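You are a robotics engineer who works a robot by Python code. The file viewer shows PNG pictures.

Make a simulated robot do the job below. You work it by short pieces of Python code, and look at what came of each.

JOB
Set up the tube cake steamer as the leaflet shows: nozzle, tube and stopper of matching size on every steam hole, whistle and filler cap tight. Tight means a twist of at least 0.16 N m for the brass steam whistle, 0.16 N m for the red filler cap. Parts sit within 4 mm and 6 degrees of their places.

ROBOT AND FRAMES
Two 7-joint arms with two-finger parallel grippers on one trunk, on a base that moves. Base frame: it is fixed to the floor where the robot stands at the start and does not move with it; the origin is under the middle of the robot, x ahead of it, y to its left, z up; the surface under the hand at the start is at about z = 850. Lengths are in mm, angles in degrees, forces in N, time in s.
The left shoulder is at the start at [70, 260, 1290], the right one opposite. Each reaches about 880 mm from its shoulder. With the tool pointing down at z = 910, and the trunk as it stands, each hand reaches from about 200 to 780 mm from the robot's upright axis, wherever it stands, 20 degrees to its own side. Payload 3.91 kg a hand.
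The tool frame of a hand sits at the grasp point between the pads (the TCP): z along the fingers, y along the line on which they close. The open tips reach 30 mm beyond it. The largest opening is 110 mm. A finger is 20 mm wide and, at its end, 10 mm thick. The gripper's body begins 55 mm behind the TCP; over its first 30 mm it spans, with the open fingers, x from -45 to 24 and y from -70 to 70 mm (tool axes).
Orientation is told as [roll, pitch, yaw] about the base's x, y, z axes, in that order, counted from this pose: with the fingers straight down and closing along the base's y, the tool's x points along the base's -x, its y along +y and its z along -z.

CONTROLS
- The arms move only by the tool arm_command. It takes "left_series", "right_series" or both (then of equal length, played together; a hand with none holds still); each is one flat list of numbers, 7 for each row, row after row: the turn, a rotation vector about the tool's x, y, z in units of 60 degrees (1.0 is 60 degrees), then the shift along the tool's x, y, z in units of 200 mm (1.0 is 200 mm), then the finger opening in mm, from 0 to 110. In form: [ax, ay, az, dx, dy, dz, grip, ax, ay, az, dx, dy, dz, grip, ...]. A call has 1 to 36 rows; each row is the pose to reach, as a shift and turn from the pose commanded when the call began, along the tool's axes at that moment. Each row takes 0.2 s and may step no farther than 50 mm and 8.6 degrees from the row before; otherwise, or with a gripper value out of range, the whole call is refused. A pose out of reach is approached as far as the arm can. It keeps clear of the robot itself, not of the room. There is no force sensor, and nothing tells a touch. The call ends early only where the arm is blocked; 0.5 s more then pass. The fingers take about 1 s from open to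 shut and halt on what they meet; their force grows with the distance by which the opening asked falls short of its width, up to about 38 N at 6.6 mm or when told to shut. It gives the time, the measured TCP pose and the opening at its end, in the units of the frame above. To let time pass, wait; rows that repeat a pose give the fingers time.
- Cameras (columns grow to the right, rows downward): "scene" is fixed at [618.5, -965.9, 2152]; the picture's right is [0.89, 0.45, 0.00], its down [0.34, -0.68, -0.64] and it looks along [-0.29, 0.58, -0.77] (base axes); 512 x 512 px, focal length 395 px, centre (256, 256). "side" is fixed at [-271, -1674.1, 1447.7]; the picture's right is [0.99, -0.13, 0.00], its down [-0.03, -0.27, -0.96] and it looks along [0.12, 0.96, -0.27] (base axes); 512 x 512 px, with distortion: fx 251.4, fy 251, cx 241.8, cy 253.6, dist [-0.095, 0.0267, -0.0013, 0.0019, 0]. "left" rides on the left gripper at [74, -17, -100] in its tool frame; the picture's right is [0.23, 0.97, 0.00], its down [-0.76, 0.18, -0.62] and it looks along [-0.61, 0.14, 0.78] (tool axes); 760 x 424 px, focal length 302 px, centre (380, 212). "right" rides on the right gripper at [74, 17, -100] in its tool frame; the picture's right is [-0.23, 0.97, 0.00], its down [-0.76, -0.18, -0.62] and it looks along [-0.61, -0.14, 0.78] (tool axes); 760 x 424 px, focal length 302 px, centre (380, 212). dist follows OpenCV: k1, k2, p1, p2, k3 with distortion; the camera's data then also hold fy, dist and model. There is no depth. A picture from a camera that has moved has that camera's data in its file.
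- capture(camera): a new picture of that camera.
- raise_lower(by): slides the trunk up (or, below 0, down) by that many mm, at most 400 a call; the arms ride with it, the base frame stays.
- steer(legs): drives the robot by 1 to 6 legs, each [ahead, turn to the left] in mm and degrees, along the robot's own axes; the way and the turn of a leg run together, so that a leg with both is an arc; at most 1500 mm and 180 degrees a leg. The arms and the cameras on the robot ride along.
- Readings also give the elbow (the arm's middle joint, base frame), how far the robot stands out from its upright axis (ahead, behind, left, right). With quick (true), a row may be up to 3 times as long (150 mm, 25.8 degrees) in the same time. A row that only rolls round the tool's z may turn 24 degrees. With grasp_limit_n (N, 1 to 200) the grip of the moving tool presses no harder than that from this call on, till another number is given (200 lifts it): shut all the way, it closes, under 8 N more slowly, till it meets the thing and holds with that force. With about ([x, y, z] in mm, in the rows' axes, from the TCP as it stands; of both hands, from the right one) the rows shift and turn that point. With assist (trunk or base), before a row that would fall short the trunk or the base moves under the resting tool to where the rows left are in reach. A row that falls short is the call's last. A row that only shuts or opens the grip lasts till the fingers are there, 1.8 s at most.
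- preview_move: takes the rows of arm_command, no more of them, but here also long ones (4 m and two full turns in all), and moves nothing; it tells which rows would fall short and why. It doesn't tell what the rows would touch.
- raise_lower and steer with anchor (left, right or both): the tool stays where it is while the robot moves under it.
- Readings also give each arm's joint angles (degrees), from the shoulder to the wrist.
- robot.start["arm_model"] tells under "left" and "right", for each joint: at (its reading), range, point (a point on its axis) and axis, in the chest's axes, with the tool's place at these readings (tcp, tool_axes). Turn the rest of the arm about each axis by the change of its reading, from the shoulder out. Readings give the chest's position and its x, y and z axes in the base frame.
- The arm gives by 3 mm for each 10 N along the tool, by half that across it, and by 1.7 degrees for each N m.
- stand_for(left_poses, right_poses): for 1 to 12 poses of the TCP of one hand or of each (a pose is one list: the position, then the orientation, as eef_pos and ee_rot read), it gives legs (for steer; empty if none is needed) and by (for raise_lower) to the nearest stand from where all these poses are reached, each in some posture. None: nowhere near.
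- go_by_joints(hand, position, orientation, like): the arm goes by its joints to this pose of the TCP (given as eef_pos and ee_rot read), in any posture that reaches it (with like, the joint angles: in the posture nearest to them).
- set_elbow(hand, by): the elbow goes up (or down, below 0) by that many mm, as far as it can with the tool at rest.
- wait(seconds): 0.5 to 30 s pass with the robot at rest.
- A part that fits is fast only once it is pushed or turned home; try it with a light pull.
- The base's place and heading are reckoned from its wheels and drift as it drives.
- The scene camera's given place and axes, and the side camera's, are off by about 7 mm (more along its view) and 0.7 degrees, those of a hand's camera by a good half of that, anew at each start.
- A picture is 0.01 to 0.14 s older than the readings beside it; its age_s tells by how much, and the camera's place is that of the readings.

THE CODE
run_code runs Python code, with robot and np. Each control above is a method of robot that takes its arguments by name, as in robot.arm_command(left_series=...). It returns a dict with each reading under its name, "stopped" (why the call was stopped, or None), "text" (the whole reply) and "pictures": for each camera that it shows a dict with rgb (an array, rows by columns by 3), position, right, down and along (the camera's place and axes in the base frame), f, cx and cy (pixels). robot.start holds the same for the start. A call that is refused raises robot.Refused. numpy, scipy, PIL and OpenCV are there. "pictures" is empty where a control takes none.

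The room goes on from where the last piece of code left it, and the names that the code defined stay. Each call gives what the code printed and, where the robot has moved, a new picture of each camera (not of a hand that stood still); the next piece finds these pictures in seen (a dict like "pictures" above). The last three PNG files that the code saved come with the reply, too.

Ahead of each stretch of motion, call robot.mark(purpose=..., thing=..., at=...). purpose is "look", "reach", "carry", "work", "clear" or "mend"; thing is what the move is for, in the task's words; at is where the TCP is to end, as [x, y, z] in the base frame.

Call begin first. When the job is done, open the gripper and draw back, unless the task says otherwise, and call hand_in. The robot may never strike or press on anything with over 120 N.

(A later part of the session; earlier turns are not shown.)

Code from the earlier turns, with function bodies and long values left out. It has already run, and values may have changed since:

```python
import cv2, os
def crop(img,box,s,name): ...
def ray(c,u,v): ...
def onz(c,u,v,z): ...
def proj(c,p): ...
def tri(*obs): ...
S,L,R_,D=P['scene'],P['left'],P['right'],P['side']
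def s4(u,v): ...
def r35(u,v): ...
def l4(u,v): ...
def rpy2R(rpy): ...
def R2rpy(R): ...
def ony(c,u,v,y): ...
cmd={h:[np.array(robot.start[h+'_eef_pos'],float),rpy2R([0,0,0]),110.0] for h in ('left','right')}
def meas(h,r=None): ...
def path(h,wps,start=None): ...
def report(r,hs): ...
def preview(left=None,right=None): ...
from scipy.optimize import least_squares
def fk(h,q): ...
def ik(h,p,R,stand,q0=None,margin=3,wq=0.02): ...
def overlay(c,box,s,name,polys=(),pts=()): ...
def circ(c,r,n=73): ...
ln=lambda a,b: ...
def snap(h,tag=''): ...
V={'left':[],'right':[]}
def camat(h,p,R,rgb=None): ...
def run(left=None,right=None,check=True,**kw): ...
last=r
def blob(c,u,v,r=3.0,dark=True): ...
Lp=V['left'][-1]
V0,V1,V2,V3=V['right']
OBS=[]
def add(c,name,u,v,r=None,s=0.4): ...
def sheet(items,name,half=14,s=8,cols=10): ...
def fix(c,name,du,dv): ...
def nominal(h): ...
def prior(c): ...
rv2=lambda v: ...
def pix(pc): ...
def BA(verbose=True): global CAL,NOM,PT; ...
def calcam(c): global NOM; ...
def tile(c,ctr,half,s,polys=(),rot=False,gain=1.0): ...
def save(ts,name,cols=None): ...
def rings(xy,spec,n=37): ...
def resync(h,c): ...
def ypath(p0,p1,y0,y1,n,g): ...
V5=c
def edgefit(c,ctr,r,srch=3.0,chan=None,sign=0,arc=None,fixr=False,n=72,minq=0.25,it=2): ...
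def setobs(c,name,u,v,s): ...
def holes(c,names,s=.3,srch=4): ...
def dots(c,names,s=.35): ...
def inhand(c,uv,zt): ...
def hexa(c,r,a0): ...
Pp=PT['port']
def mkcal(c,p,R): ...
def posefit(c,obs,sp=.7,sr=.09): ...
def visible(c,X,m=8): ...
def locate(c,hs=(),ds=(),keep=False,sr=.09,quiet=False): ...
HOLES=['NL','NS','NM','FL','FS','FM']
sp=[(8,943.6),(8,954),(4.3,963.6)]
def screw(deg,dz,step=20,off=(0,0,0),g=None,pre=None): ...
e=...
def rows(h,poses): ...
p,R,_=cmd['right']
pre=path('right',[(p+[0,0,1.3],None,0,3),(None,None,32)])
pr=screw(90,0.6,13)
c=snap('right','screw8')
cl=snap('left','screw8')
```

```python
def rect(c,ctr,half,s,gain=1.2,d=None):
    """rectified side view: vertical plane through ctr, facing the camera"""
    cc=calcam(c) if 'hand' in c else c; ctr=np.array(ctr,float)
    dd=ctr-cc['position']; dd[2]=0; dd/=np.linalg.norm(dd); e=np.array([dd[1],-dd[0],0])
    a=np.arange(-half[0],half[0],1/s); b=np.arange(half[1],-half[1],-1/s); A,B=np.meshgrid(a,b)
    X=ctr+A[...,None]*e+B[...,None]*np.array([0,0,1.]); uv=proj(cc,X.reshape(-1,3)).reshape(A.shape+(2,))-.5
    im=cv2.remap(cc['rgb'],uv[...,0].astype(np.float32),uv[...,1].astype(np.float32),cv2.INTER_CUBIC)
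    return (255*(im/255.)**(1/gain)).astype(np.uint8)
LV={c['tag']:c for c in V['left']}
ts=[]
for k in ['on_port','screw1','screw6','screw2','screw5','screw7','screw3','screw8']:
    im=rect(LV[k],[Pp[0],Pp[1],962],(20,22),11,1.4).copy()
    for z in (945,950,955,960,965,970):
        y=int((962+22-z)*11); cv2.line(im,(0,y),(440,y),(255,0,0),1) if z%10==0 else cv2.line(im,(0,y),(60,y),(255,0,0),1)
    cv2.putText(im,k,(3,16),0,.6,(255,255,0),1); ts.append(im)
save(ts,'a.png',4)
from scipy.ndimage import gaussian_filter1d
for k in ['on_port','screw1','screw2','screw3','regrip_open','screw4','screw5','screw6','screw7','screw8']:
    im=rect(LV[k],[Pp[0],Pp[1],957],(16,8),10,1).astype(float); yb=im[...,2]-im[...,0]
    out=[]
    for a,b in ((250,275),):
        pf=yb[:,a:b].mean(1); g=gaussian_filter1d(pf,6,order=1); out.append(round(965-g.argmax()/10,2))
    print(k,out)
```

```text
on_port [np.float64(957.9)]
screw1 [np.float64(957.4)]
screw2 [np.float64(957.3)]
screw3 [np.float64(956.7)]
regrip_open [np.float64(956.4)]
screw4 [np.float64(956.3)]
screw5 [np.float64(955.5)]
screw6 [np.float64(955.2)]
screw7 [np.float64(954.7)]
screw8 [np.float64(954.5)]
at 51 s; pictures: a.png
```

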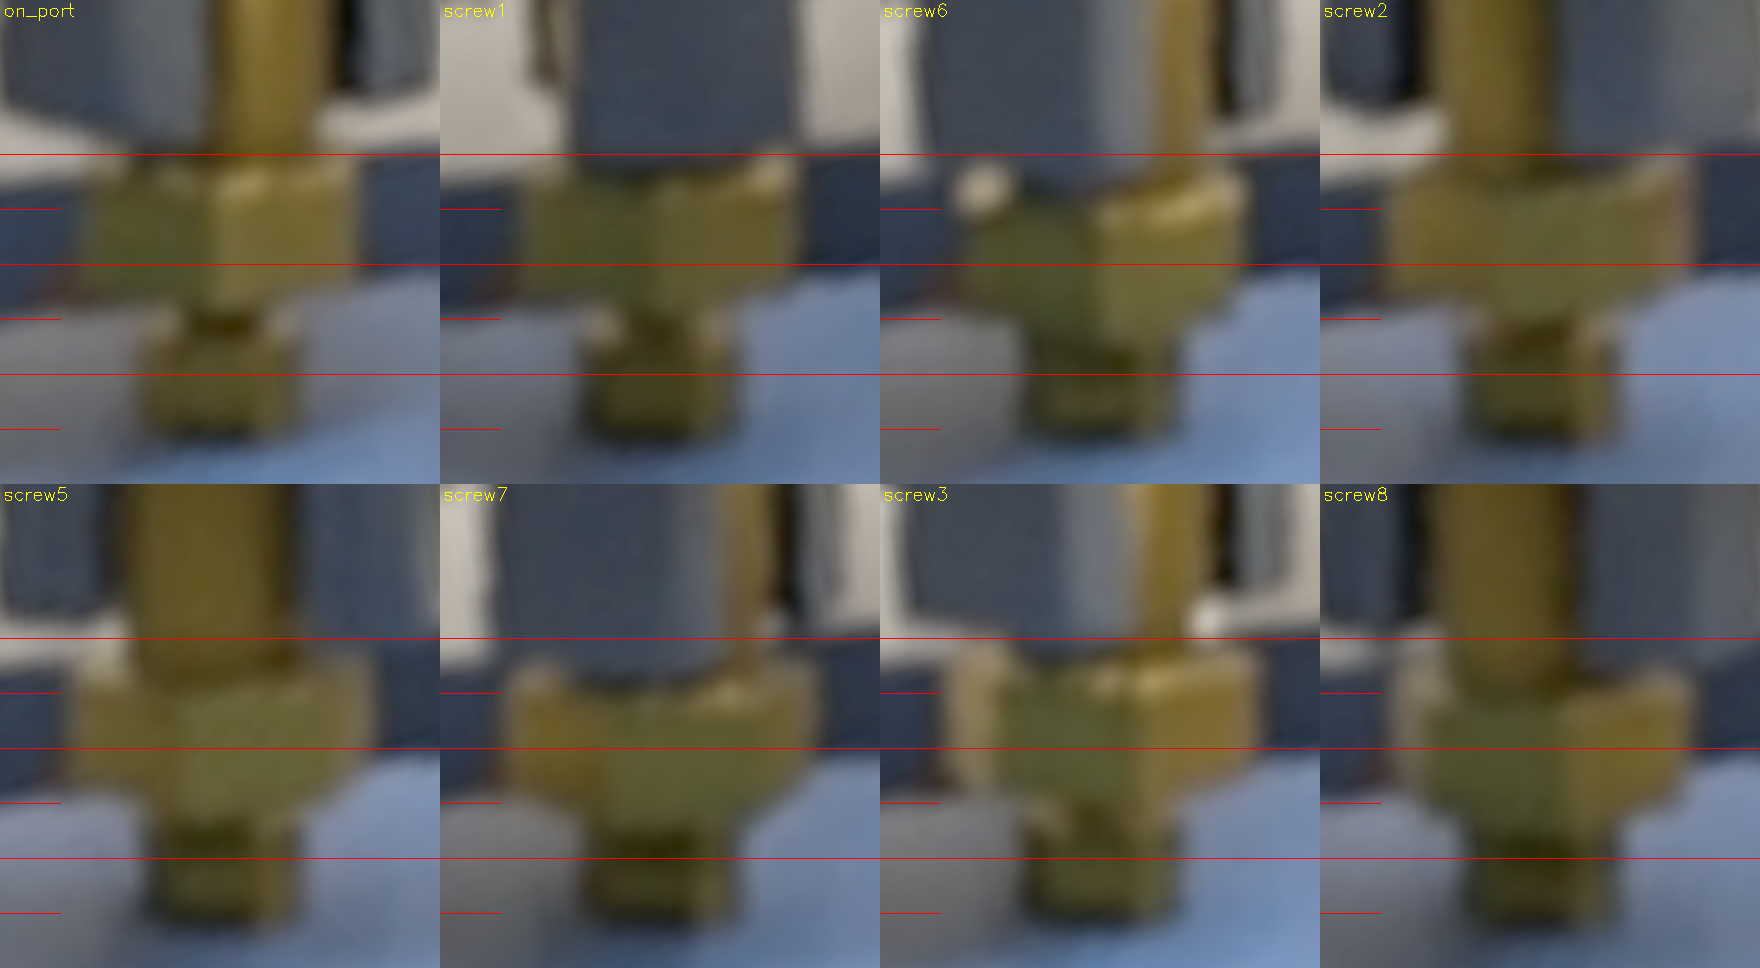

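```python
def wlevel(c):
    im=rect(c,[Pp[0],Pp[1],957],(16,8),10,1).astype(float); yb=im[...,2]-im[...,0]
    g=gaussian_filter1d(yb[:,250:275].mean(1),6,order=1); return round(965-g.argmax()/10,2)
def wlook(tag):
    c=snap('right',tag); cl=snap('left',tag)
    locate(c,HOLES,sr=.5); locate(cl,HOLES); print(blob(c,379,198.5,8),'level',wlevel(cl))
    save([tile(c,(379,170),60,6,gain=1.2),rect(cl,[Pp[0],Pp[1],972],(25,32),11,1.4)],'a.png'); return c,cl
r=run(right=screw(100,0.4,12.5))
c,cl=wlook('screw9')
```

```text
right t 52.8 pos [647.9 153.3 999.1] rot [ 0.1 -0.1 29.7] w 18.0 | meas-cmd [2.7 0.1 0.2] [0.14, -0.04, -0.1] q [96.2, 51.3, -111.4, 106.0, -72.9, -0.9, 166.4]
located screw9 ['FS'] err 0.2 tcp [647.18, 153.32, 1000.18] [-0.02, 0.14, 30.1] | -cmd [1.98, 0.14, 1.28] [-0.08, 0.11, 0.3]
located screw9 ['NL', 'NS', 'NM', 'FL', 'FS', 'FM'] err 0.7 tcp [383.93, 332.05, 1062.57] [-0.3, -58.94, -11.63] | -cmd [-1.07, 2.05, -2.43] [-0.14, 0.09, 0.11]
(np.float64(378.73719047952164), np.float64(197.46546571707233)) level 953.9
at 53 s; pictures: scene, right, side, a.png
```

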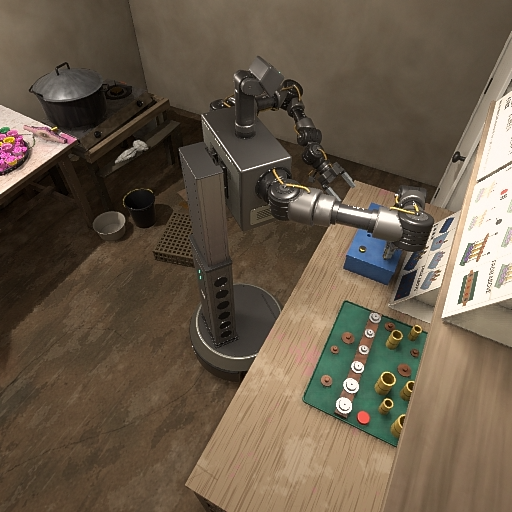

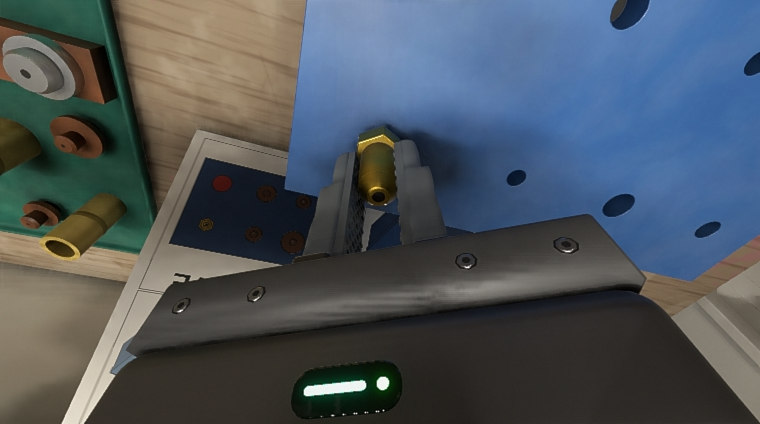

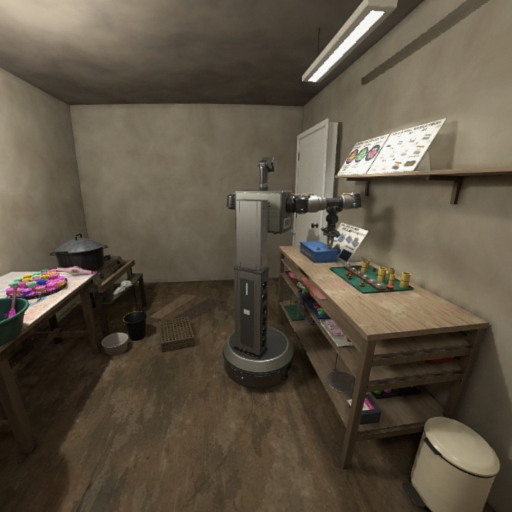

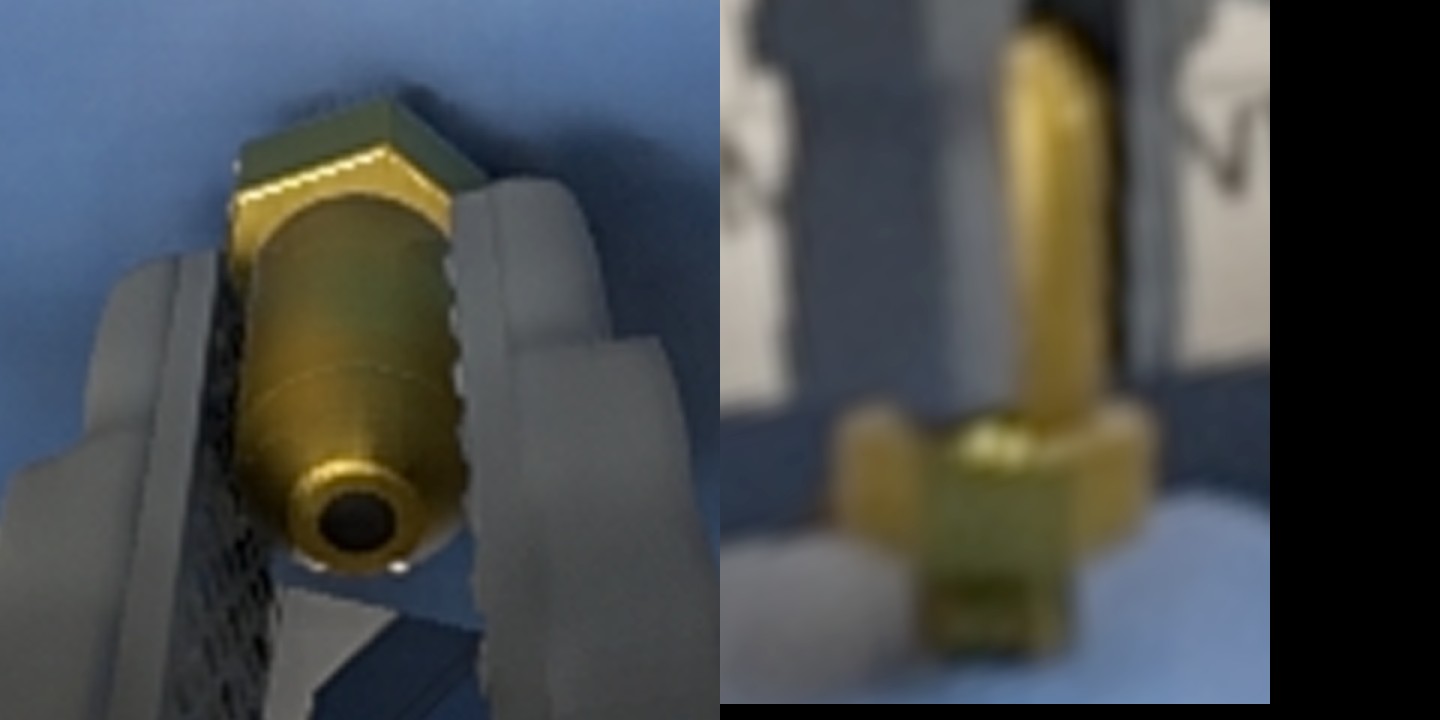

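```python
p,R,_=cmd['right']
pre=path('right',[(p+[0,0,1.0],None,0,3),(None,None,32)])
pr=screw(-322,0,23,pre=pre)
pr=pr+[(pr[-1][0],pr[-1][1],0)]
pr=screw(120,1.0,15,pre=pr)
r=run(right=pr)
c,cl=wlook('screw10')
```

```text
right t 59.5 pos [645.6 152.7 998.1] rot [   0.     0.2 -128. ] w 18.2 | meas-cmd [ 0.4 -0.5 -0.8] [0.16, -0.12, 0.2] q [99.3, 50.5, -116.8, 106.7, -69.4, 0.0, -34.8]
located screw10 ['NM', 'FS'] err 0.2 tcp [645.38, 152.23, 998.63] [-0.33, 0.48, -128.05] | -cmd [0.18, -0.95, -0.27] [0.58, -0.03, 0.15]
located screw10 ['NL', 'NS', 'NM', 'FL', 'FS', 'FM'] err 0.5 tcp [383.66, 331.78, 1062.85] [-0.29, -58.96, -11.64] | -cmd [-1.34, 1.78, -2.15] [-0.13, 0.07, 0.12]
(np.float64(378.4509128015054), np.float64(198.46500732191552)) level 953.5
at 59 s; pictures: scene, right, side, a.png
```

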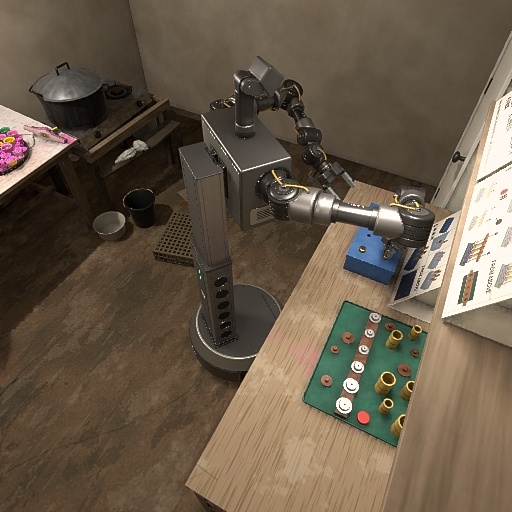

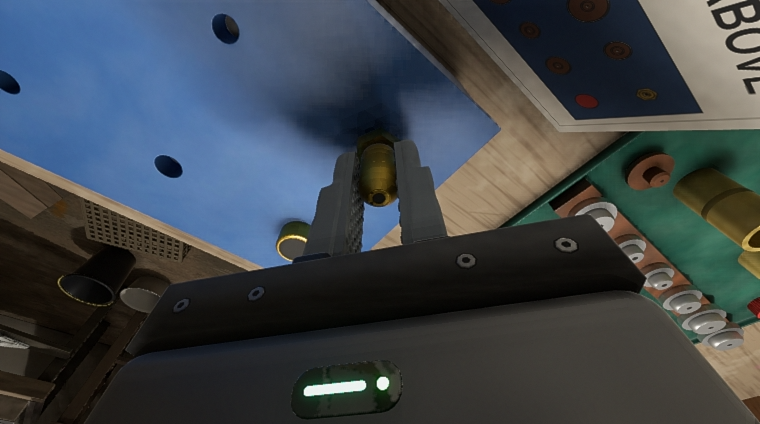

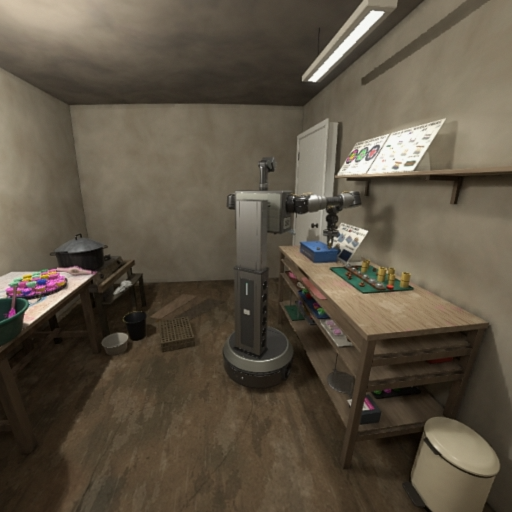

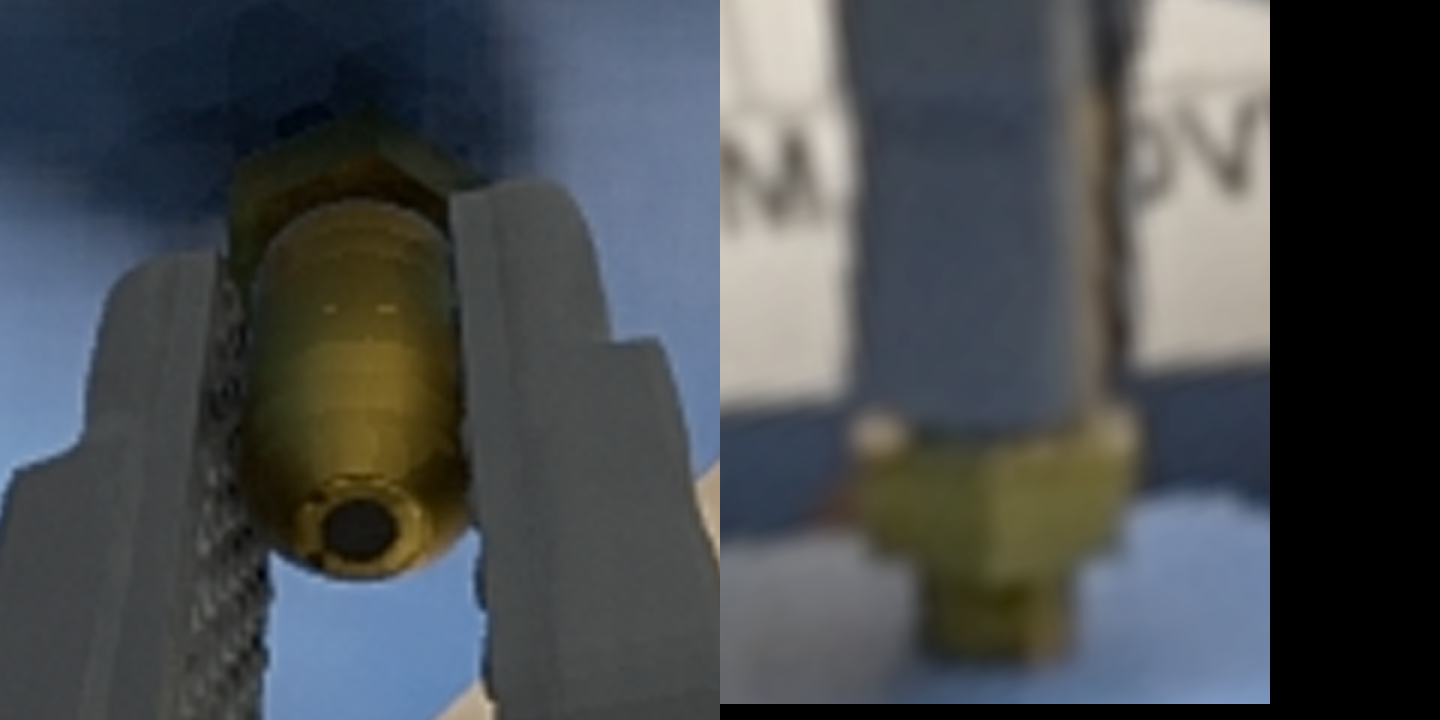

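```python
RV={c['tag']:c for c in V['right']}
for n,u,v,rr in [('N1',None,None,None)]: pass
PT['N1']=onz(R_['cal'],*[o[2:4] for o in OBS if o[0] is R_ and o[1]=='N1'][0],PT['N2'][2])
PT['N4']=onz(V2['cal'],*[o[2:4] for o in OBS if o[0] is V2 and o[1]=='N4'][0],PT['N2'][2])
PT['P5']=onz(V1['cal'],*[o[2:4] for o in OBS if o[0] is V1 and o[1]=='P5'][0],PT['P1'][2])
PT['P6']=onz(V2['cal'],*[o[2:4] for o in OBS if o[0] is V2 and o[1]=='P6'][0],PT['P1'][2])
print({k:PT[k] for k in ('N1','N4','P5','P6')})
def visible(c,X,m=8):
    cc=calcam(c)
    if (X-cc['position'])@cc['along']<20: return False
    u,v=proj(cc,X)
    if not(m<u<760-m and v>m): return False
    if c['hand']=='left': return v<230+(u-150)*.14-m
    return (u>648+m and v<290+(u-648)*1.1-m) or (u<125-m and v<415) or v<min(285-(u-170)*.168,400)-m
# sub-pixel tracking of the leaflet and table between similar views, for the turn alone
def relyaw(a,b):
    ga,gb=[cv2.cvtColor(x['rgb'],cv2.COLOR_RGB2GRAY) for x in (a,b)]
    sift=cv2.SIFT_create(3000,contrastThreshold=.015)
    mk=np.zeros(ga.shape,np.uint8); mk[:]=255
    cv2.fillPoly(mk,[np.array([[60,424],[120,340],[165,275],[290,245],[300,110],[460,100],[470,220],[600,205],[655,280],[760,415],[760,424]])],0)
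    ka,da=sift.detectAndCompute(ga,mk); kb,db=sift.detectAndCompute(gb,mk)
    m=[x for x,y in cv2.BFMatcher().knnMatch(da,db,k=2) if x.distance<.75*y.distance]
    return np.array([ka[x.queryIdx].pt for x in m])+.5,np.array([kb[x.trainIdx].pt for x in m])+.5
for k in ['screw1','screw4','screw7','screw10','on_port','regrip_open','screw3','screw6','screw9']:
    locate(RV[k],HOLES,['N1','N2','N3','N4','N5','N6','P4','P3','P2'],sr=.3)
```

```text
{'N1': array([ 694.8, -442. ,  890.2]), 'N4': array([ 692.4, -226.2,  890.2]), 'P5': array([ 858.2, -146. ,  881.2]), 'P6': array([ 839.6, -227.8,  881.2])}
located screw1 ['NM'] err 0.1 tcp [645.59, 152.73, 1003.45] [-0.12, 0.13, -106.19] | -cmd [0.39, -0.45, 2.55] [0.16, 0.08, 0.01]
located screw4 ['NM'] err 0.0 tcp [645.39, 152.81, 1001.94] [-0.12, 0.01, -107.2] | -cmd [0.19, -0.37, 0.34] [0.05, 0.11, -0.0]
located screw7 ['NS', 'NM', 'FS', 'N4', 'N5', 'N6', 'P4', 'P2'] err 1.2 tcp [644.96, 152.1, 1000.64] [-0.03, 0.22, -140.34] | -cmd [-0.25, -1.08, 0.74] [0.16, -0.15, -0.14]
located screw10 ['NM', 'FS', 'N1', 'N2', 'N3', 'N4', 'P4'] err 1.5 tcp [645.51, 152.5, 999.23] [-0.1, 0.32, -127.97] | -cmd [0.3, -0.68, 0.33] [0.31, -0.12, 0.23]
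located on_port ['FL', 'FS', 'N6', 'P4'] err 0.4 tcp [646.13, 153.07, 1003.94] [-0.01, 0.07, 13.77] | -cmd [0.92, -0.11, -1.06] [-0.03, 0.07, -0.03]
located regrip_open ['FS', 'N3', 'N4', 'N5', 'N6', 'P3'] err 1.1 tcp [646.37, 152.39, 1002.11] [-0.03, -0.09, -7.03] | -cmd [1.16, -0.79, -0.69] [-0.04, -0.09, 0.17]
located screw3 ['FS', 'FM', 'N6', 'P4'] err 2.6 tcp [646.2, 152.98, 1002.87] [0.03, 0.25, 31.06] | -cmd [1.0, -0.2, 2.57] [-0.1, 0.23, 0.26]
located screw6 ['NS', 'NM', 'FS', 'FM', 'P4'] err 0.9 tcp [646.11, 153.25, 1001.23] [-0.07, -0.02, 37.72] | -cmd [0.9, 0.07, 1.13] [-0.05, -0.06, -0.08]
located screw9 ['FS', 'FM', 'N6', 'P4'] err 0.8 tcp [646.72, 153.46, 999.59] [0.0, -0.07, 29.82] | -cmd [1.52, 0.28, 0.69] [0.04, -0.06, 0.02]
at 59 s; pictures: none, as the robot has not moved
```

```python
r=run(right=screw(2,0,2)+screw(20,0,5)[:],grasp_limit_n=200)
c,cl=wlook('screw11')
locate(c,HOLES,['N1','N2','N3','N4','N5','N6','P4','P3','P2'],sr=.3)
ts=[]
for k in ('screw10','screw11'):
    x=[v for v in V['right'] if v['tag']==k][0]; y=[v for v in V['left'] if v['tag']==k][0]
    ts+=[tile(x,(379,150),32,7,gain=2),rect(y,[Pp[0],Pp[1],960],(20,20),11,1.4)]
save(ts,'a.png')
```

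```text
right t 60.8 pos [645.6 152.7 997.9] rot [   0.    -0.1 -147.4] w 17.9 | meas-cmd [ 0.4 -0.5 -1. ] [-0.05, 0.08, 0.8] q [98.0, 50.8, -114.5, 106.4, -71.0, -0.2, -15.7]
located screw11 ['NS', 'NM', 'FL', 'FS'] err 0.3 tcp [645.27, 152.71, 998.78] [-0.15, 0.01, -147.44] | -cmd [0.06, -0.47, -0.12] [0.13, 0.07, 0.76]
located screw11 ['NL', 'NS', 'NM', 'FL', 'FS', 'FM'] err 0.6 tcp [383.97, 331.65, 1062.67] [-0.29, -58.94, -11.59] | -cmd [-1.03, 1.65, -2.33] [-0.14, 0.09, 0.16]
(np.float64(379.89543099111273), np.float64(197.00661808311312)) level 953.3
located screw11 ['NS', 'NM', 'FL', 'FS', 'N5', 'N6', 'P4', 'P3', 'P2'] err 1.8 tcp [645.37, 152.71, 998.89] [-0.11, 0.07, -147.38] | -cmd [0.17, -0.47, -0.01] [0.13, -0.0, 0.82]
at 61 s; pictures: scene, right, side, a.png
```

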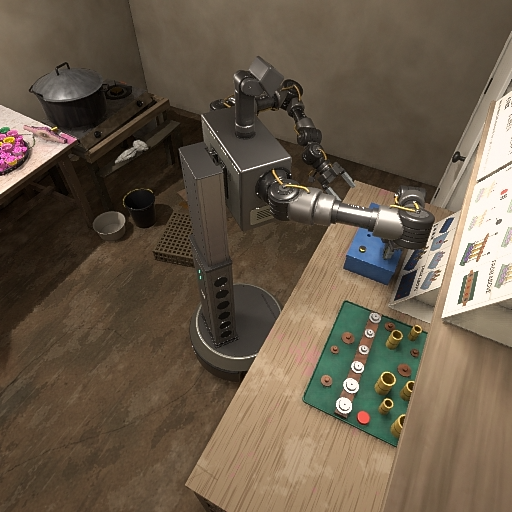

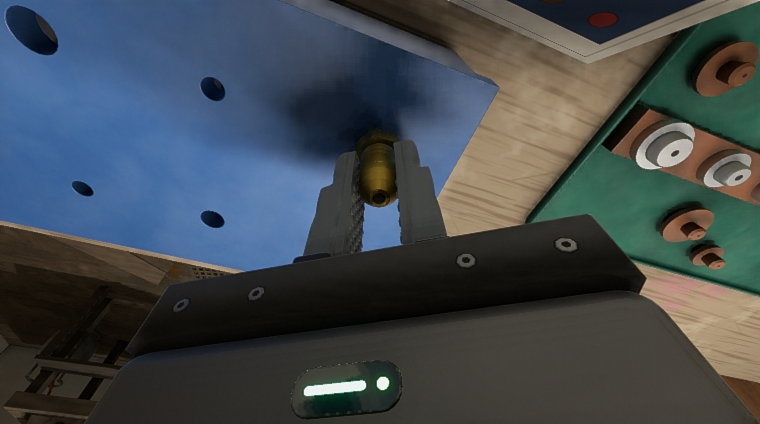

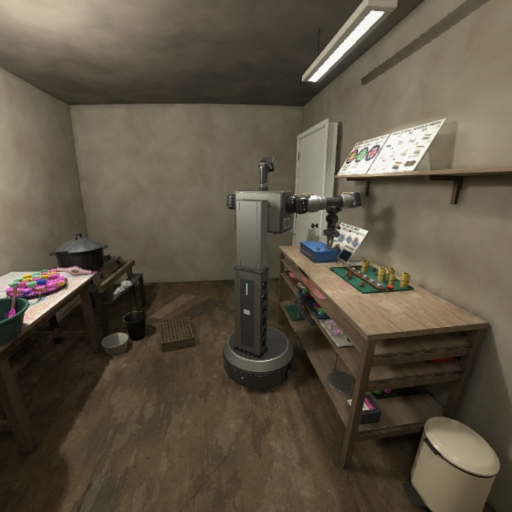

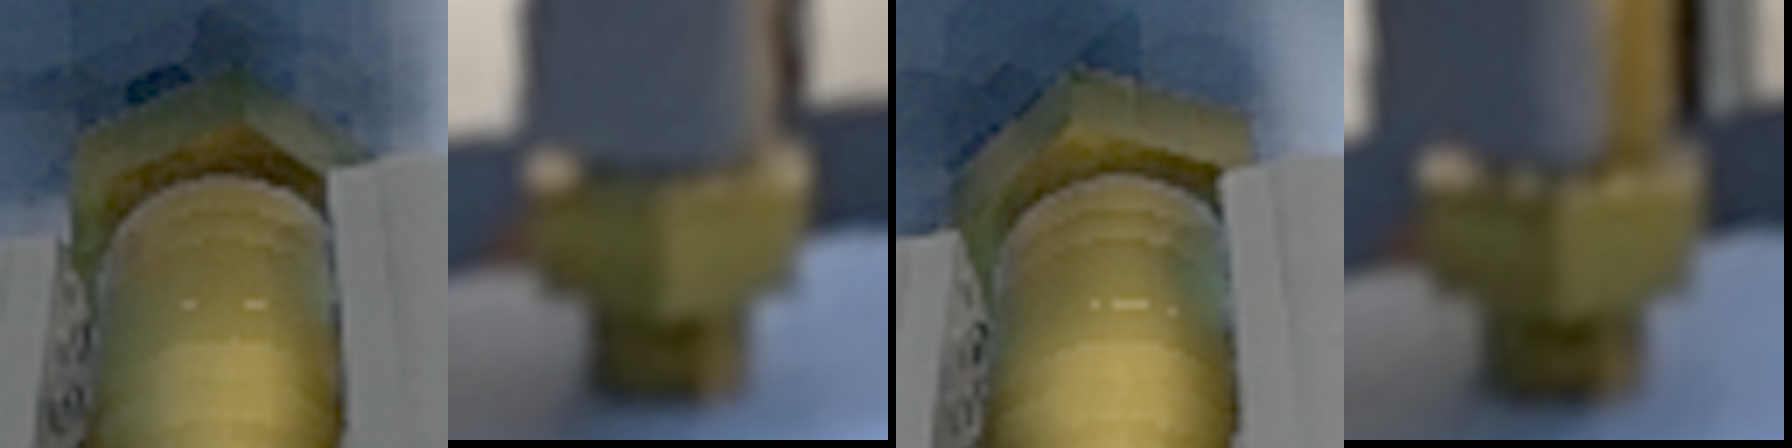

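```python
RV={c['tag']:c for c in V['right']}
for k in ['screw7','screw10','screw11','on_port','regrip_open','screw6','screw9']:
    locate(RV[k],HOLES,['N2','N3','N4','N5','N6','P4','P3'],sr=.12,keep=True,quiet=True)
# box corners seen in the close views
BA(False)
for k in ['screw1','screw2','screw4','screw8']: RV[k].pop('cal',None)
neck=tri((calcam(RV['screw1']),254,213),(calcam(RV['screw2']),526.5,187),(calcam(RV['screw4']),255.5,217),(calcam(RV['screw8']),512,209.5)); print(neck)
cap=tri((R_['cal'],280+288/3.5,758/3.5),(RV['regrip_open']['cal'],16,323)); print(cap)
N=neck[0]; C=cap[0]
save([tile(calcam(RV[k]),N,36,6,rings(N,[(13.5,N[2]),(13.5,944)])) for k in ['screw1','screw2','screw8']]+[tile(R_,C,27,8,rings(C,[(17,C[2]),(17,854)])),tile(RV['regrip_open'],C,27,8,rings(C,[(17,C[2]),(17,854)])),rect(Lp,N,(27,27),8)],'a.png',3)
```

```text
cost 56.0 n 163 right [75.86, 17.94, -108.85] [-0.19, 0.17, 0.17] sd [0.32, 0.16, 0.74, 0.04, 0.07, 0.05] left [74.94, -19.39, -102.04] [0.03, 0.02, 0.19] odo [-0.0, 0.04, 0.75] finger [9.56, 0.85, 0.45]
(array([551.1, 152.8, 956.1]), [0.3, 1.0, 0.8, 0.7])
(array([ 760.8, -445.1,  869.2]), [0.1, 0.1])
at 61 s; pictures: a.png
```

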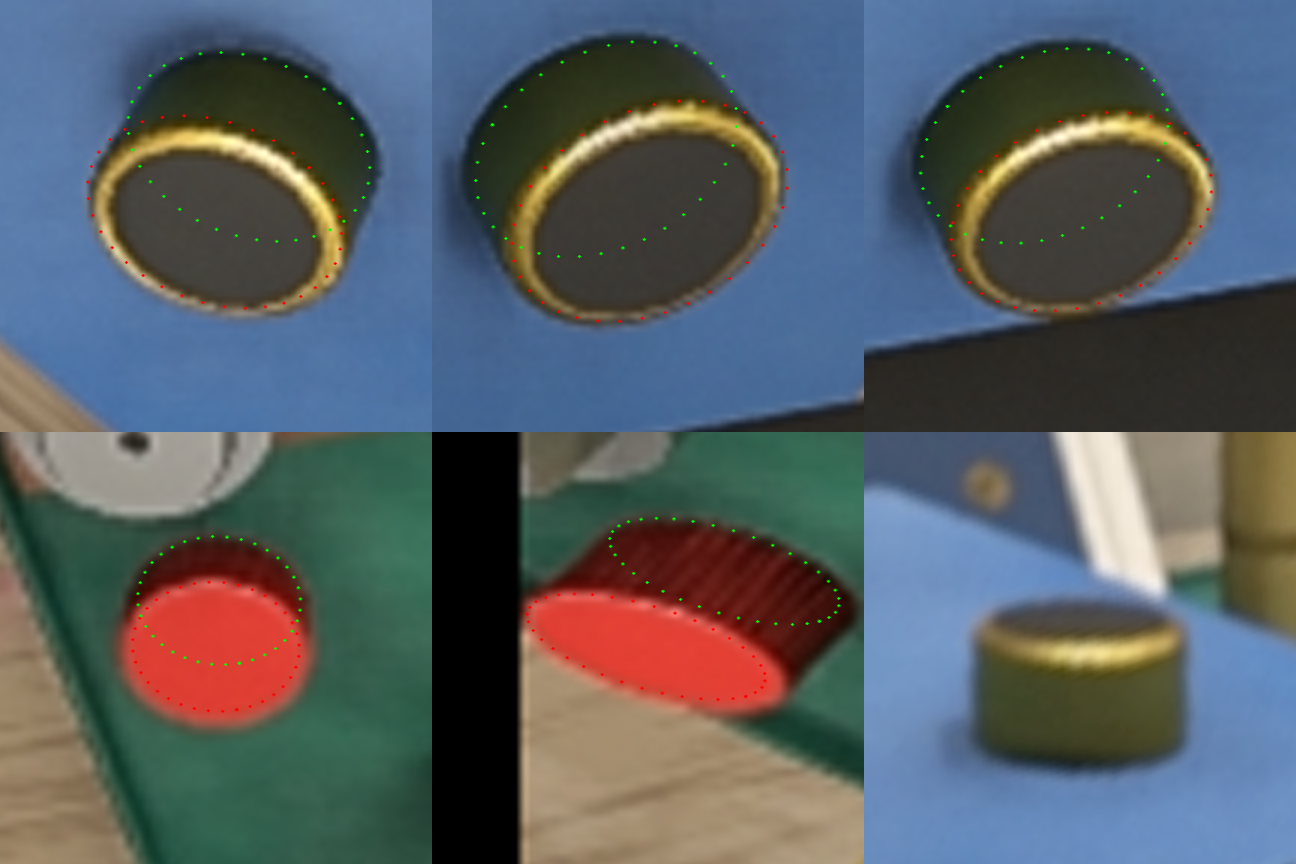

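```python
RO=RV['regrip_open']
print('S2',tri((V1['cal'],460/2.2,176/2.2),(V5['cal'],168,268),(RV['screw9']['cal'],61,249)))
print('M2',tri((V5['cal'],72,236),(RV['on_port']['cal'],42,264),(L['cal'],290/4,535/4)))
print('L1',tri((V2['cal'],522/2.2,203/2.2),(RO['cal'],55.5,366)))
print('M1',tri((V2['cal'],276/2.2,192/2.2),(RO['cal'],59,405)))
# refit the scene camera on known points, for the two tubes that only it has seen
Sx=[((217,897),'N1'),((245,818),'N2'),((272,743),'N3'),((297,676),'N4'),((318,608),'N5'),((342,546),'N6'),((147,797),'P1'),((181,673),'P2'),((234,626),'P3'),((400,580),'P4'),((501,686),'P5'),((461,754),'P6'),((357,125),'NL'),((338,173),'NS'),((315,221),'NM'),((443,154),'FM'),((424,202),'FL'),((404,252),'FS')]
def mkS(x):
    M=rv2(x[3:])@np.c_[S['right'],S['down'],S['along']]; return dict(S,position=S['position']+x[:3],right=M[:,0],down=M[:,1],along=M[:,2])
so=least_squares(lambda x:np.r_[np.concatenate([(proj(mkS(x),PT[n])-s4(*uv)[1:])/.5 for uv,n in Sx]),x[:3]/8,x[3:]/1],np.zeros(6))
SC=mkS(so.x); print(so.x,np.abs(so.fun[:-6]).max()*.5)
for n,uv in dict(M2=(428,620),S2=(508,597),L1=(393,793),S1=(393,891),M1=(488,823),L2=(460,965)).items(): print(n,onz(SC,*s4(*uv)[1:],925))
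print('tray corner',onz(SC,*s4(54,877)[1:],858),onz(SC,*s4(425,1066)[1:],858))
```

```text
S2 (array([835.5, -85.9, 917.5]), [0.3, 1.0, 0.6])
M2 (array([ 774.7, -148.8,  928.4]), [0.2, 0.2, 0.3])
L1 (array([ 789.3, -322.7,  937.8]), [0.7, 0.7])
M1 (array([ 828.1, -328.8,  971.1]), [5.4, 5.4])
Traceback (most recent call last):
  File "code38", line 11, in <module>
    so=least_squares(lambda x:np.r_[np.concatenate([(proj(mkS(x),PT[n])-s4(*uv)[1:])/.5 for uv,n in Sx]),x[:3]/8,x[3:]/1],np.zeros(6))
  File "code38", line 11, in <lambda>
    so=least_squares(lambda x:np.r_[np.concatenate([(proj(mkS(x),PT[n])-s4(*uv)[1:])/.5 for uv,n in Sx]),x[:3]/8,x[3:]/1],np.zeros(6))
                                                                 ~~^^^
KeyError: 'N1'
at 61 s; pictures: none, as the robot has not moved
```

```python
def single():
    for n,c,z in (('N1',R_,'N2'),('N4',V2,'N2'),('P5',V1,'P1'),('P6',V2,'P1')):
        if n not in PT: PT[n]=onz(c['cal'],*[o[2:4] for o in OBS if o[0] is c and o[1]==n][0],PT[z][2])
single()
so=least_squares(lambda x:np.r_[np.concatenate([(proj(mkS(x),PT[n])-s4(*uv)[1:])/.5 for uv,n in Sx]),x[:3]/8,x[3:]/1],np.zeros(6))
SC=mkS(so.x); print(so.x,np.abs(so.fun[:-6]).max()*.5)
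TZ={'S':918,'M':928,'L':938}; TU={}
for n,uv in dict(M2=(428,620),S2=(508,597),L1=(393,793),S1=(393,891),M1=(488,823),L2=(460,965)).items(): TU[n]=onz(SC,*s4(*uv)[1:],TZ[n[0]]); print(n,TU[n])
print('M1',onz(V2['cal'],276/2.2,192/2.2,928))
print('tray corner',onz(SC,*s4(54,877)[1:],858),onz(SC,*s4(425,1066)[1:],858))
print({k:v for k,v in PT.items()})
```

```text
[ 0.2  8.8  3.4 -0.5 -1.4  0.6] 0.6913904743241801
M2 [ 776.5 -145.7  928. ]
S2 [835.  -83.6 918. ]
L1 [ 789.7 -317.5  938. ]
S1 [ 813.7 -384.6  918. ]
M1 [ 865.1 -301.2  928. ]
L2 [ 869.8 -424.4  938. ]
M1 [ 866.2 -307.4  928. ]
tray corner [ 572.6 -474.9  858. ] [ 880.6 -476.1  858. ]
{'N2': array([ 694.2, -370.1,  890. ]), 'N3': array([ 693.3, -298.1,  890. ]), 'N5': array([ 691.6, -154.5,  890. ]), 'N6': array([690.7, -82.6, 890. ]), 'P1': array([ 616. , -385.7,  881. ]), 'P2': array([ 601.7, -266.2,  881. ]), 'P3': array([ 628.2, -200.9,  881. ]), 'P4': array([751.2, -84.9, 881. ]), 'W': array([ 620.1, -450.3,  899.6]), 'port': array([645.9, 152.7, 963.3]), 'cFR': array([695.5, 103.4, 943.6]), 'N4': array([ 692.5, -226.4,  890. ]), 'cNL': array([501.8, 446.1, 943.6]), 'cFL': array([695.1, 445.9, 943.6]), 'FS': array([645.7, 244.6, 943.6]), 'FL': array([645.5, 324.5, 943.6]), 'FM': array([645.4, 404.5, 943.6]), 'NS': array([551.7, 324.2, 943.6]), 'NL': array([551.4, 404.1, 943.6]), 'NM': array([551.9, 244.3, 943.6]), 'N1': array([ 694.9, -442. ,  890. ]), 'P5': array([ 858. , -146.5,  881. ]), 'P6': array([ 839.6, -227.9,  881. ])}
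at 61 s; pictures: none, as the robot has not moved
```

```python
_BA=BA
def BA(verbose=False):
    global PT
    old=dict(PT); _BA(verbose); PT={**old,**PT}
def yawnow(): return R2rpy(cmd['right'][1])[2]
def spline(pts,yaws,grips,vmax=46,wmax=8.2,ease=True,h='right'):
    """smooth path through rounded corners, from the present command; yaws unwrapped, one for each point (first = now)"""
    from scipy.ndimage import gaussian_filter1d
    P=np.array([cmd[h][0]]+[list(p) for p in pts],float); Y=np.array(yaws,float)
    seg=np.maximum(np.linalg.norm(np.diff(P,axis=0),axis=1)/vmax,np.abs(np.diff(Y))/wmax); seg=np.maximum(seg,1e-3); s=np.r_[0,np.cumsum(seg)]
    pad=1.0 if ease else 0
    n=int(np.ceil(s[-1]+pad)); tt=np.linspace(-pad/2,s[-1]+pad/2,n*20+1)
    X=np.stack([np.interp(tt,s,a) for a in list(P.T)+[Y]],1)
    X=gaussian_filter1d(X,8,axis=0,mode='nearest'); X[-1]=np.r_[P[-1],Y[-1]]
    out=[]
    for i in range(1,n+1):
        x=X[i*20]; k=min(len(pts)-1,int(np.searchsorted(s,tt[i*20]-1e-6)-1)); out.append((x[:3],rpy2R([0,0,x[3]]),grips[max(k,0)]))
    return out
def showpath(pr): 
    for p,R,g in pr: print(p,round(R2rpy(R)[2],1),g,end=' | ')
    print()
C=np.array([762,-445,869.])
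p,R,_=cmd['right']; y0=yawnow()%360
robot.mark(purpose='clear',thing='steam whistle',at=[p[0],p[1],1042])
r=run(right=[(p,R,36),(p+[0,0,18],R,40),(p+[0,0,42],R,44)])
pr=spline([[690,-100,1040],[C[0],C[1],1005],[C[0],C[1],950]],[y0,y0+15,250,250],[52,52,52]); showpath(pr)
robot.mark(purpose='reach',thing='red filler cap',at=[C[0],C[1],950])
r=run(right=pr)
c=snap('right','pre_cap'); locate(c,[],['N1','N2','N3','P1'],keep=True)
ct,rr,e,fr=edgefit(c,C,19,5,chan=[1,0,0],sign=-1); print(ct,rr,e,fr)
save([tile(c,C,60,8,rings(ct,[(rr,ct[2]),(rr,854)]))],'a.png')
```

```text
right t 62.3 pos [ 647.4  150.4 1039.4] rot [   0.    -0.1 -148. ] w 43.8 | meas-cmd [ 2.2 -2.8 -1.5] [-0.05, 0.08, 0.2] q [106.8, 51.0, -118.6, 109.0, -72.1, 5.0, -13.5]
[ 649.1  131.  1040.8] -146.9 52 | [ 656.7   88.2 1040.7] -144.3 52 | [ 664.5   44.3 1040.5] -141.8 52 | [ 672.2    0.5 1040.4] -139.2 52 | [ 680.   -43.4 1040.2] -136.6 52 | [ 687.8  -87.2 1039.8] -133.9 52 | [ 696.4 -130.7 1036.9] -131.1 52 | [ 705.5 -174.1 1032.5] -128.2 52 | [ 714.5 -217.4 1028.1] -125.3 52 | [ 723.6 -260.8 1023.7] -122.4 52 | [ 732.6 -304.2 1019.3] -119.5 52 | [ 741.7 -347.5 1014.9] -116.6 52 | [ 750.7 -390.9 1010.5] -113.6 52 | [ 759.2 -431.4 1003.5] -110.9 52 | [ 762.  -444.8  972.3] -110.0 52 | [ 762. -445.  950.] -110.0 52 | 
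Traceback (most recent call last):
  File "code40", line 29, in <module>
    r=run(right=pr)
  File "code12", line 9, in run
    if 'every row is in reach' not in t: raise RuntimeError('not run: '+t)
                                         ^^^^^^^^^^^^^^^^^^^^^^^^^^^^^^^^^
RuntimeError: not run: right hand would fall short: row 6, 7, 8, 9, 10, 11, 12, 13, 14, 15, 16 (row 6: joint 3, 5 at its end (1 is at the shoulder); short by 17.0 mm and 1.0 degrees; another posture of the arm reaches the last pose; with assist the robot looks for a place from which the rows are in reach)
at 62 s; pictures: scene, right, side
```

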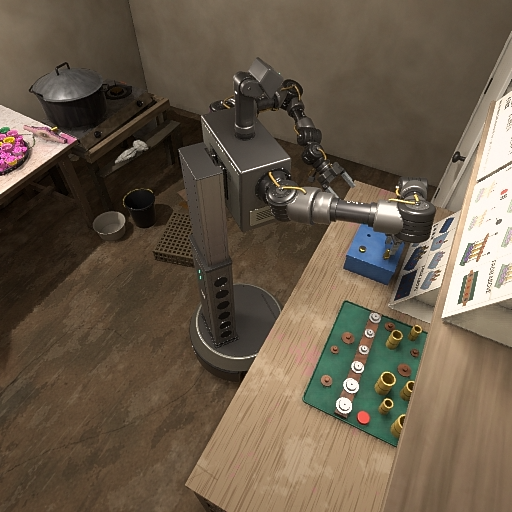

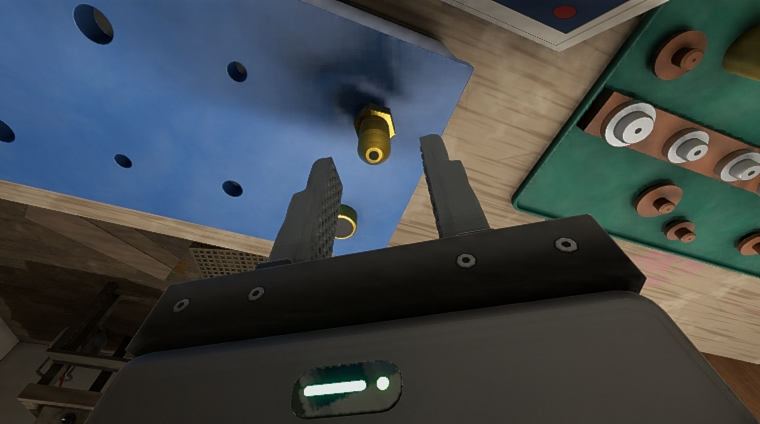

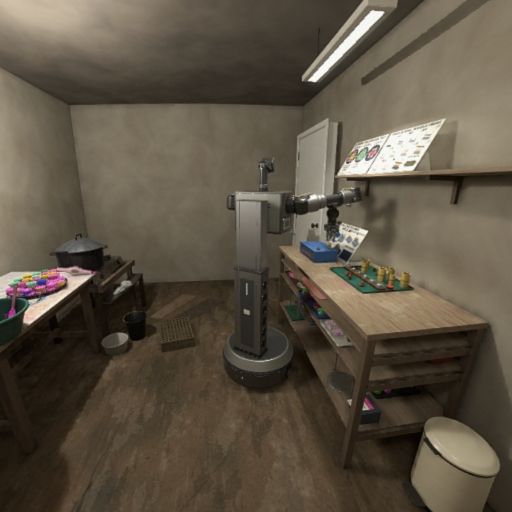

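```python
print(last['chest position'],last['trunk travel left (down, up)'])
c=snap('right','after_whistle'); locate(c,HOLES,['N4','N5','N6','P2','P3','P4'],keep=True)
def ok(pr):
    t=robot.preview_move(right_series=rows('right',pr))['text']; return 'every row is in reach' in t,t
for xm,zm in [(690,1030),(690,1020),(690,1010),(720,1030),(720,1020),(750,1030),(640,1020)]:
    pr=spline([[xm,-60,zm],[C[0],C[1],1000],[C[0],C[1],950]],[y0,y0+15,250,250],[52,52,52]); print(xm,zm,ok(pr)[1][:150])
```

```text
[53.7, 0.0, 1314.9] [-827.0, 113.0]
located after_whistle ['NS', 'NM', 'FL', 'FS', 'N5', 'N6', 'P2', 'P3', 'P4'] err 3.2 tcp [647.2, 150.08, 1040.03] [-0.04, 0.05, -147.94] | -cmd [1.99, -3.1, -0.87] [0.06, -0.02, 0.26]
690 1030 right hand would fall short: row 6, 7, 8, 9, 10, 11, 12, 13, 14, 15, 16 (row 6: joint 5 at its end (1 is at the shoulder); short by 4.0 mm and 0.0 deg
690 1020 every row is in reach
690 1010 every row is in reach
720 1030 right hand would fall short: row 7, 8, 9, 10, 11, 12, 13, 14, 15, 16 (row 7: joint 5 at its end (1 is at the shoulder); short by 27.0 mm and 2.0 degre
720 1020 every row is in reach
750 1030 right hand would fall short: row 8, 9, 10, 11, 12, 13, 14, 15, 16 (row 8: joint 3, 5 at its end (1 is at the shoulder); short by 44.0 mm and 3.0 degre
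640 1020 every row is in reach
at 62 s; pictures: scene, side
```

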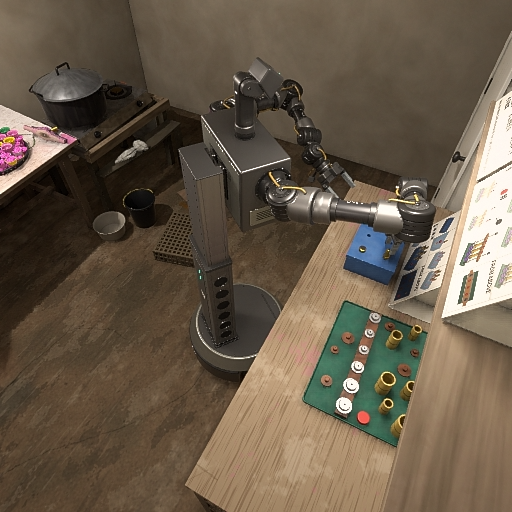

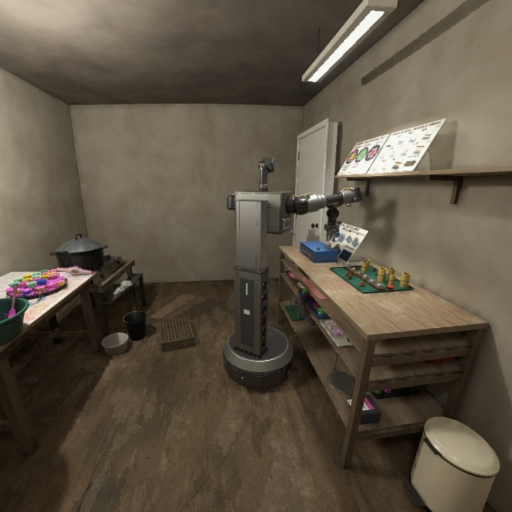

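```python
pr=spline([[680,-40,1008],[C[0],C[1]+20,995],[C[0],C[1],945]],[y0,y0+15,250,250],[52,52,52])
r=run(right=pr)
c=snap('right','pre_cap'); locate(c,[],['N1','N2','N3','P1'],keep=True)
ct,rr,e,fr=edgefit(c,C,19,5,chan=[1,0,0],sign=-1); print(ct,rr,e,fr)
save([tile(c,C,60,8,rings(ct,[(rr,ct[2]),(rr,854)]))],'a.png'); print(last['chest position'])
```

```text
right t 66.0 pos [ 763.5 -447.   942.7] rot [  -0.1    0.  -109.9] w 52.0 | meas-cmd [ 1.5 -2.  -2.3] [0.03, 0.09, 0.1] q [71.8, 104.5, -116.4, 61.7, -51.5, 23.4, -143.4]
located pre_cap ['N2', 'P1'] err 0.9 tcp [763.0, -446.1, 943.02] [-0.14, -0.04, -109.88] | -cmd [1.0, -1.1, -1.98] [0.01, 0.15, 0.12]
[ 762.2 -445.5  869. ] 18.83805164972947 0.11462099121657354 1.0
[53.8, -0.4, 1316.8]
at 66 s; pictures: scene, right, side, a.png
```

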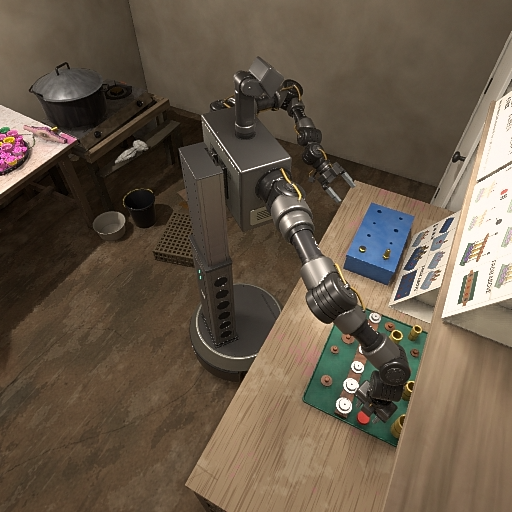

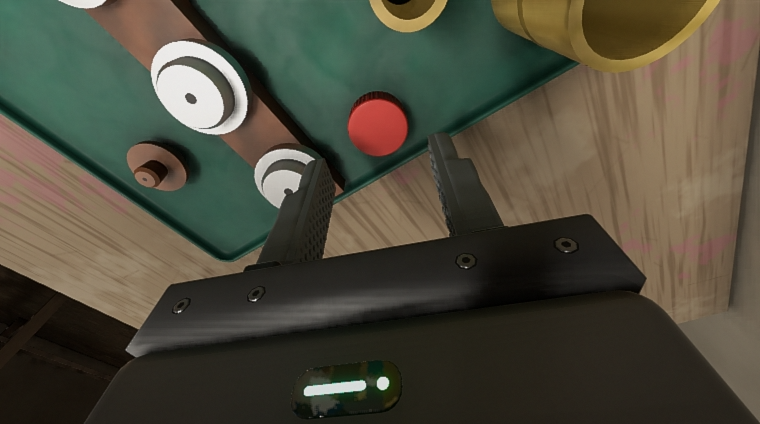

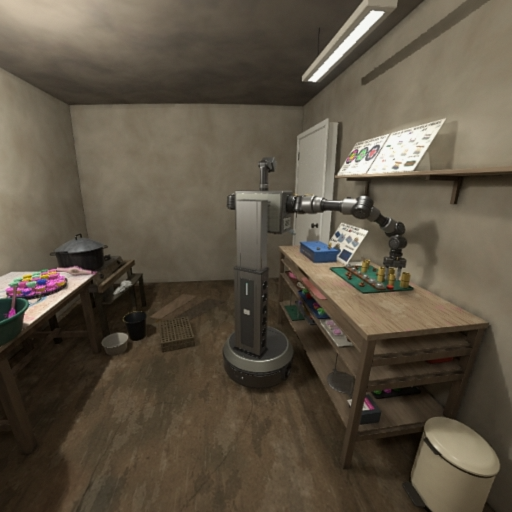

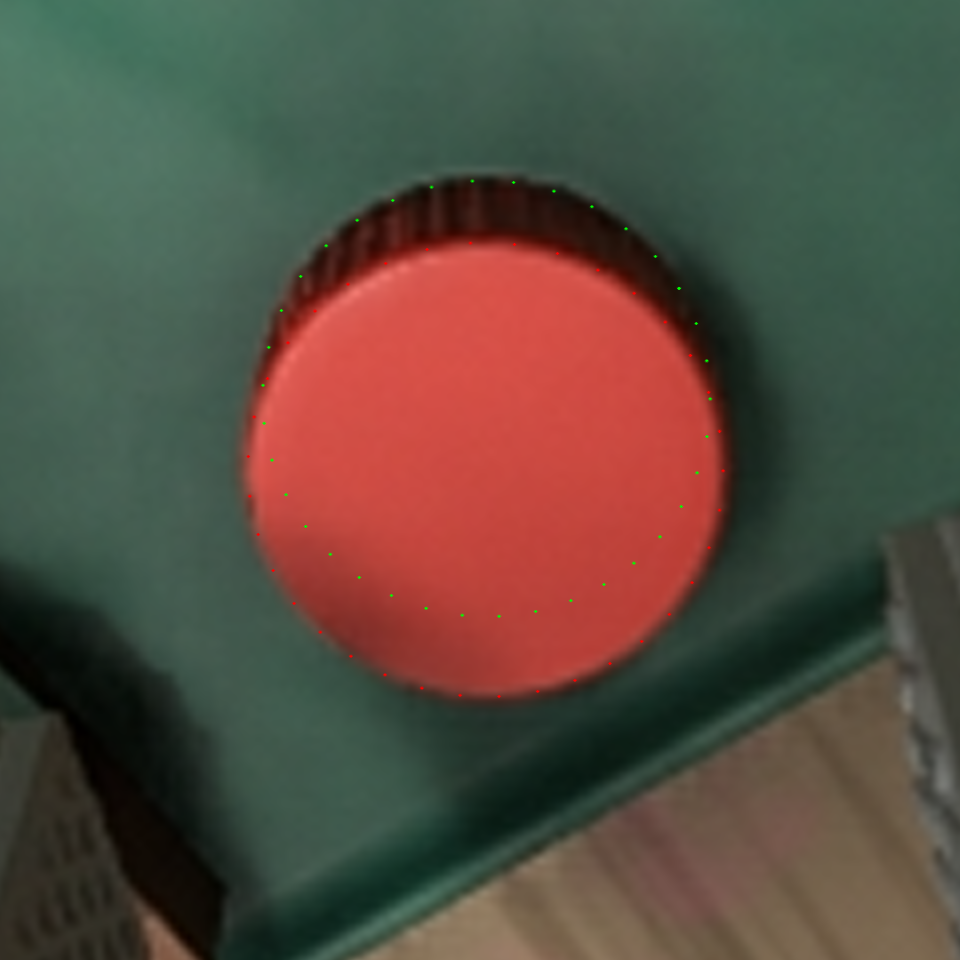

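```python
Vc0=c; C=ct.copy()
cmd['right'][0]=cmd['right'][0]+[1.0,-1.1,-1.4]
g=[C[0],C[1],887.5]
pr=path('right',[([C[0],C[1],905],None,48,19),(g,None,48,9),(g,None,0)])
robot.mark(purpose='reach',thing='red filler cap',at=g)
r=run(right=pr,grasp_limit_n=20)
c=snap('right','grip_cap'); locate(c,[],['N2','P1'])
ct,rr,e,fr=edgefit(c,C,18.9,4,chan=[1,0,0],sign=-1,fixr=True); print(ct,rr,e,fr)
p,R=c['cal']['tcp']; print('in tool',R.T@(ct-p))
save([tile(c,C,70,7,rings(ct,[(rr,ct[2]),(rr,853.5)]))],'a.png')
```

```text
right t 68.3 pos [ 762.8 -444.8  889.9] rot [  -0.2   -0.2 -109.9] w 37.3 | meas-cmd [0.6 0.7 2.4] [-0.12, 0.26, 0.1] q [76.7, 98.3, -138.1, 59.1, -33.5, 28.6, -132.5]
located grip_cap ['N2', 'P1'] err 0.5 tcp [763.23, -444.77, 889.27] [-0.19, -0.2, -109.86] | -cmd [1.02, 0.72, 1.77] [-0.12, 0.25, 0.14]
[ 762.3 -446.1  869. ] 18.9 0.19539454190294872 0.7916666666666667
in tool [-1.5 -0.3 20.3]
at 68 s; pictures: scene, right, side, a.png
```

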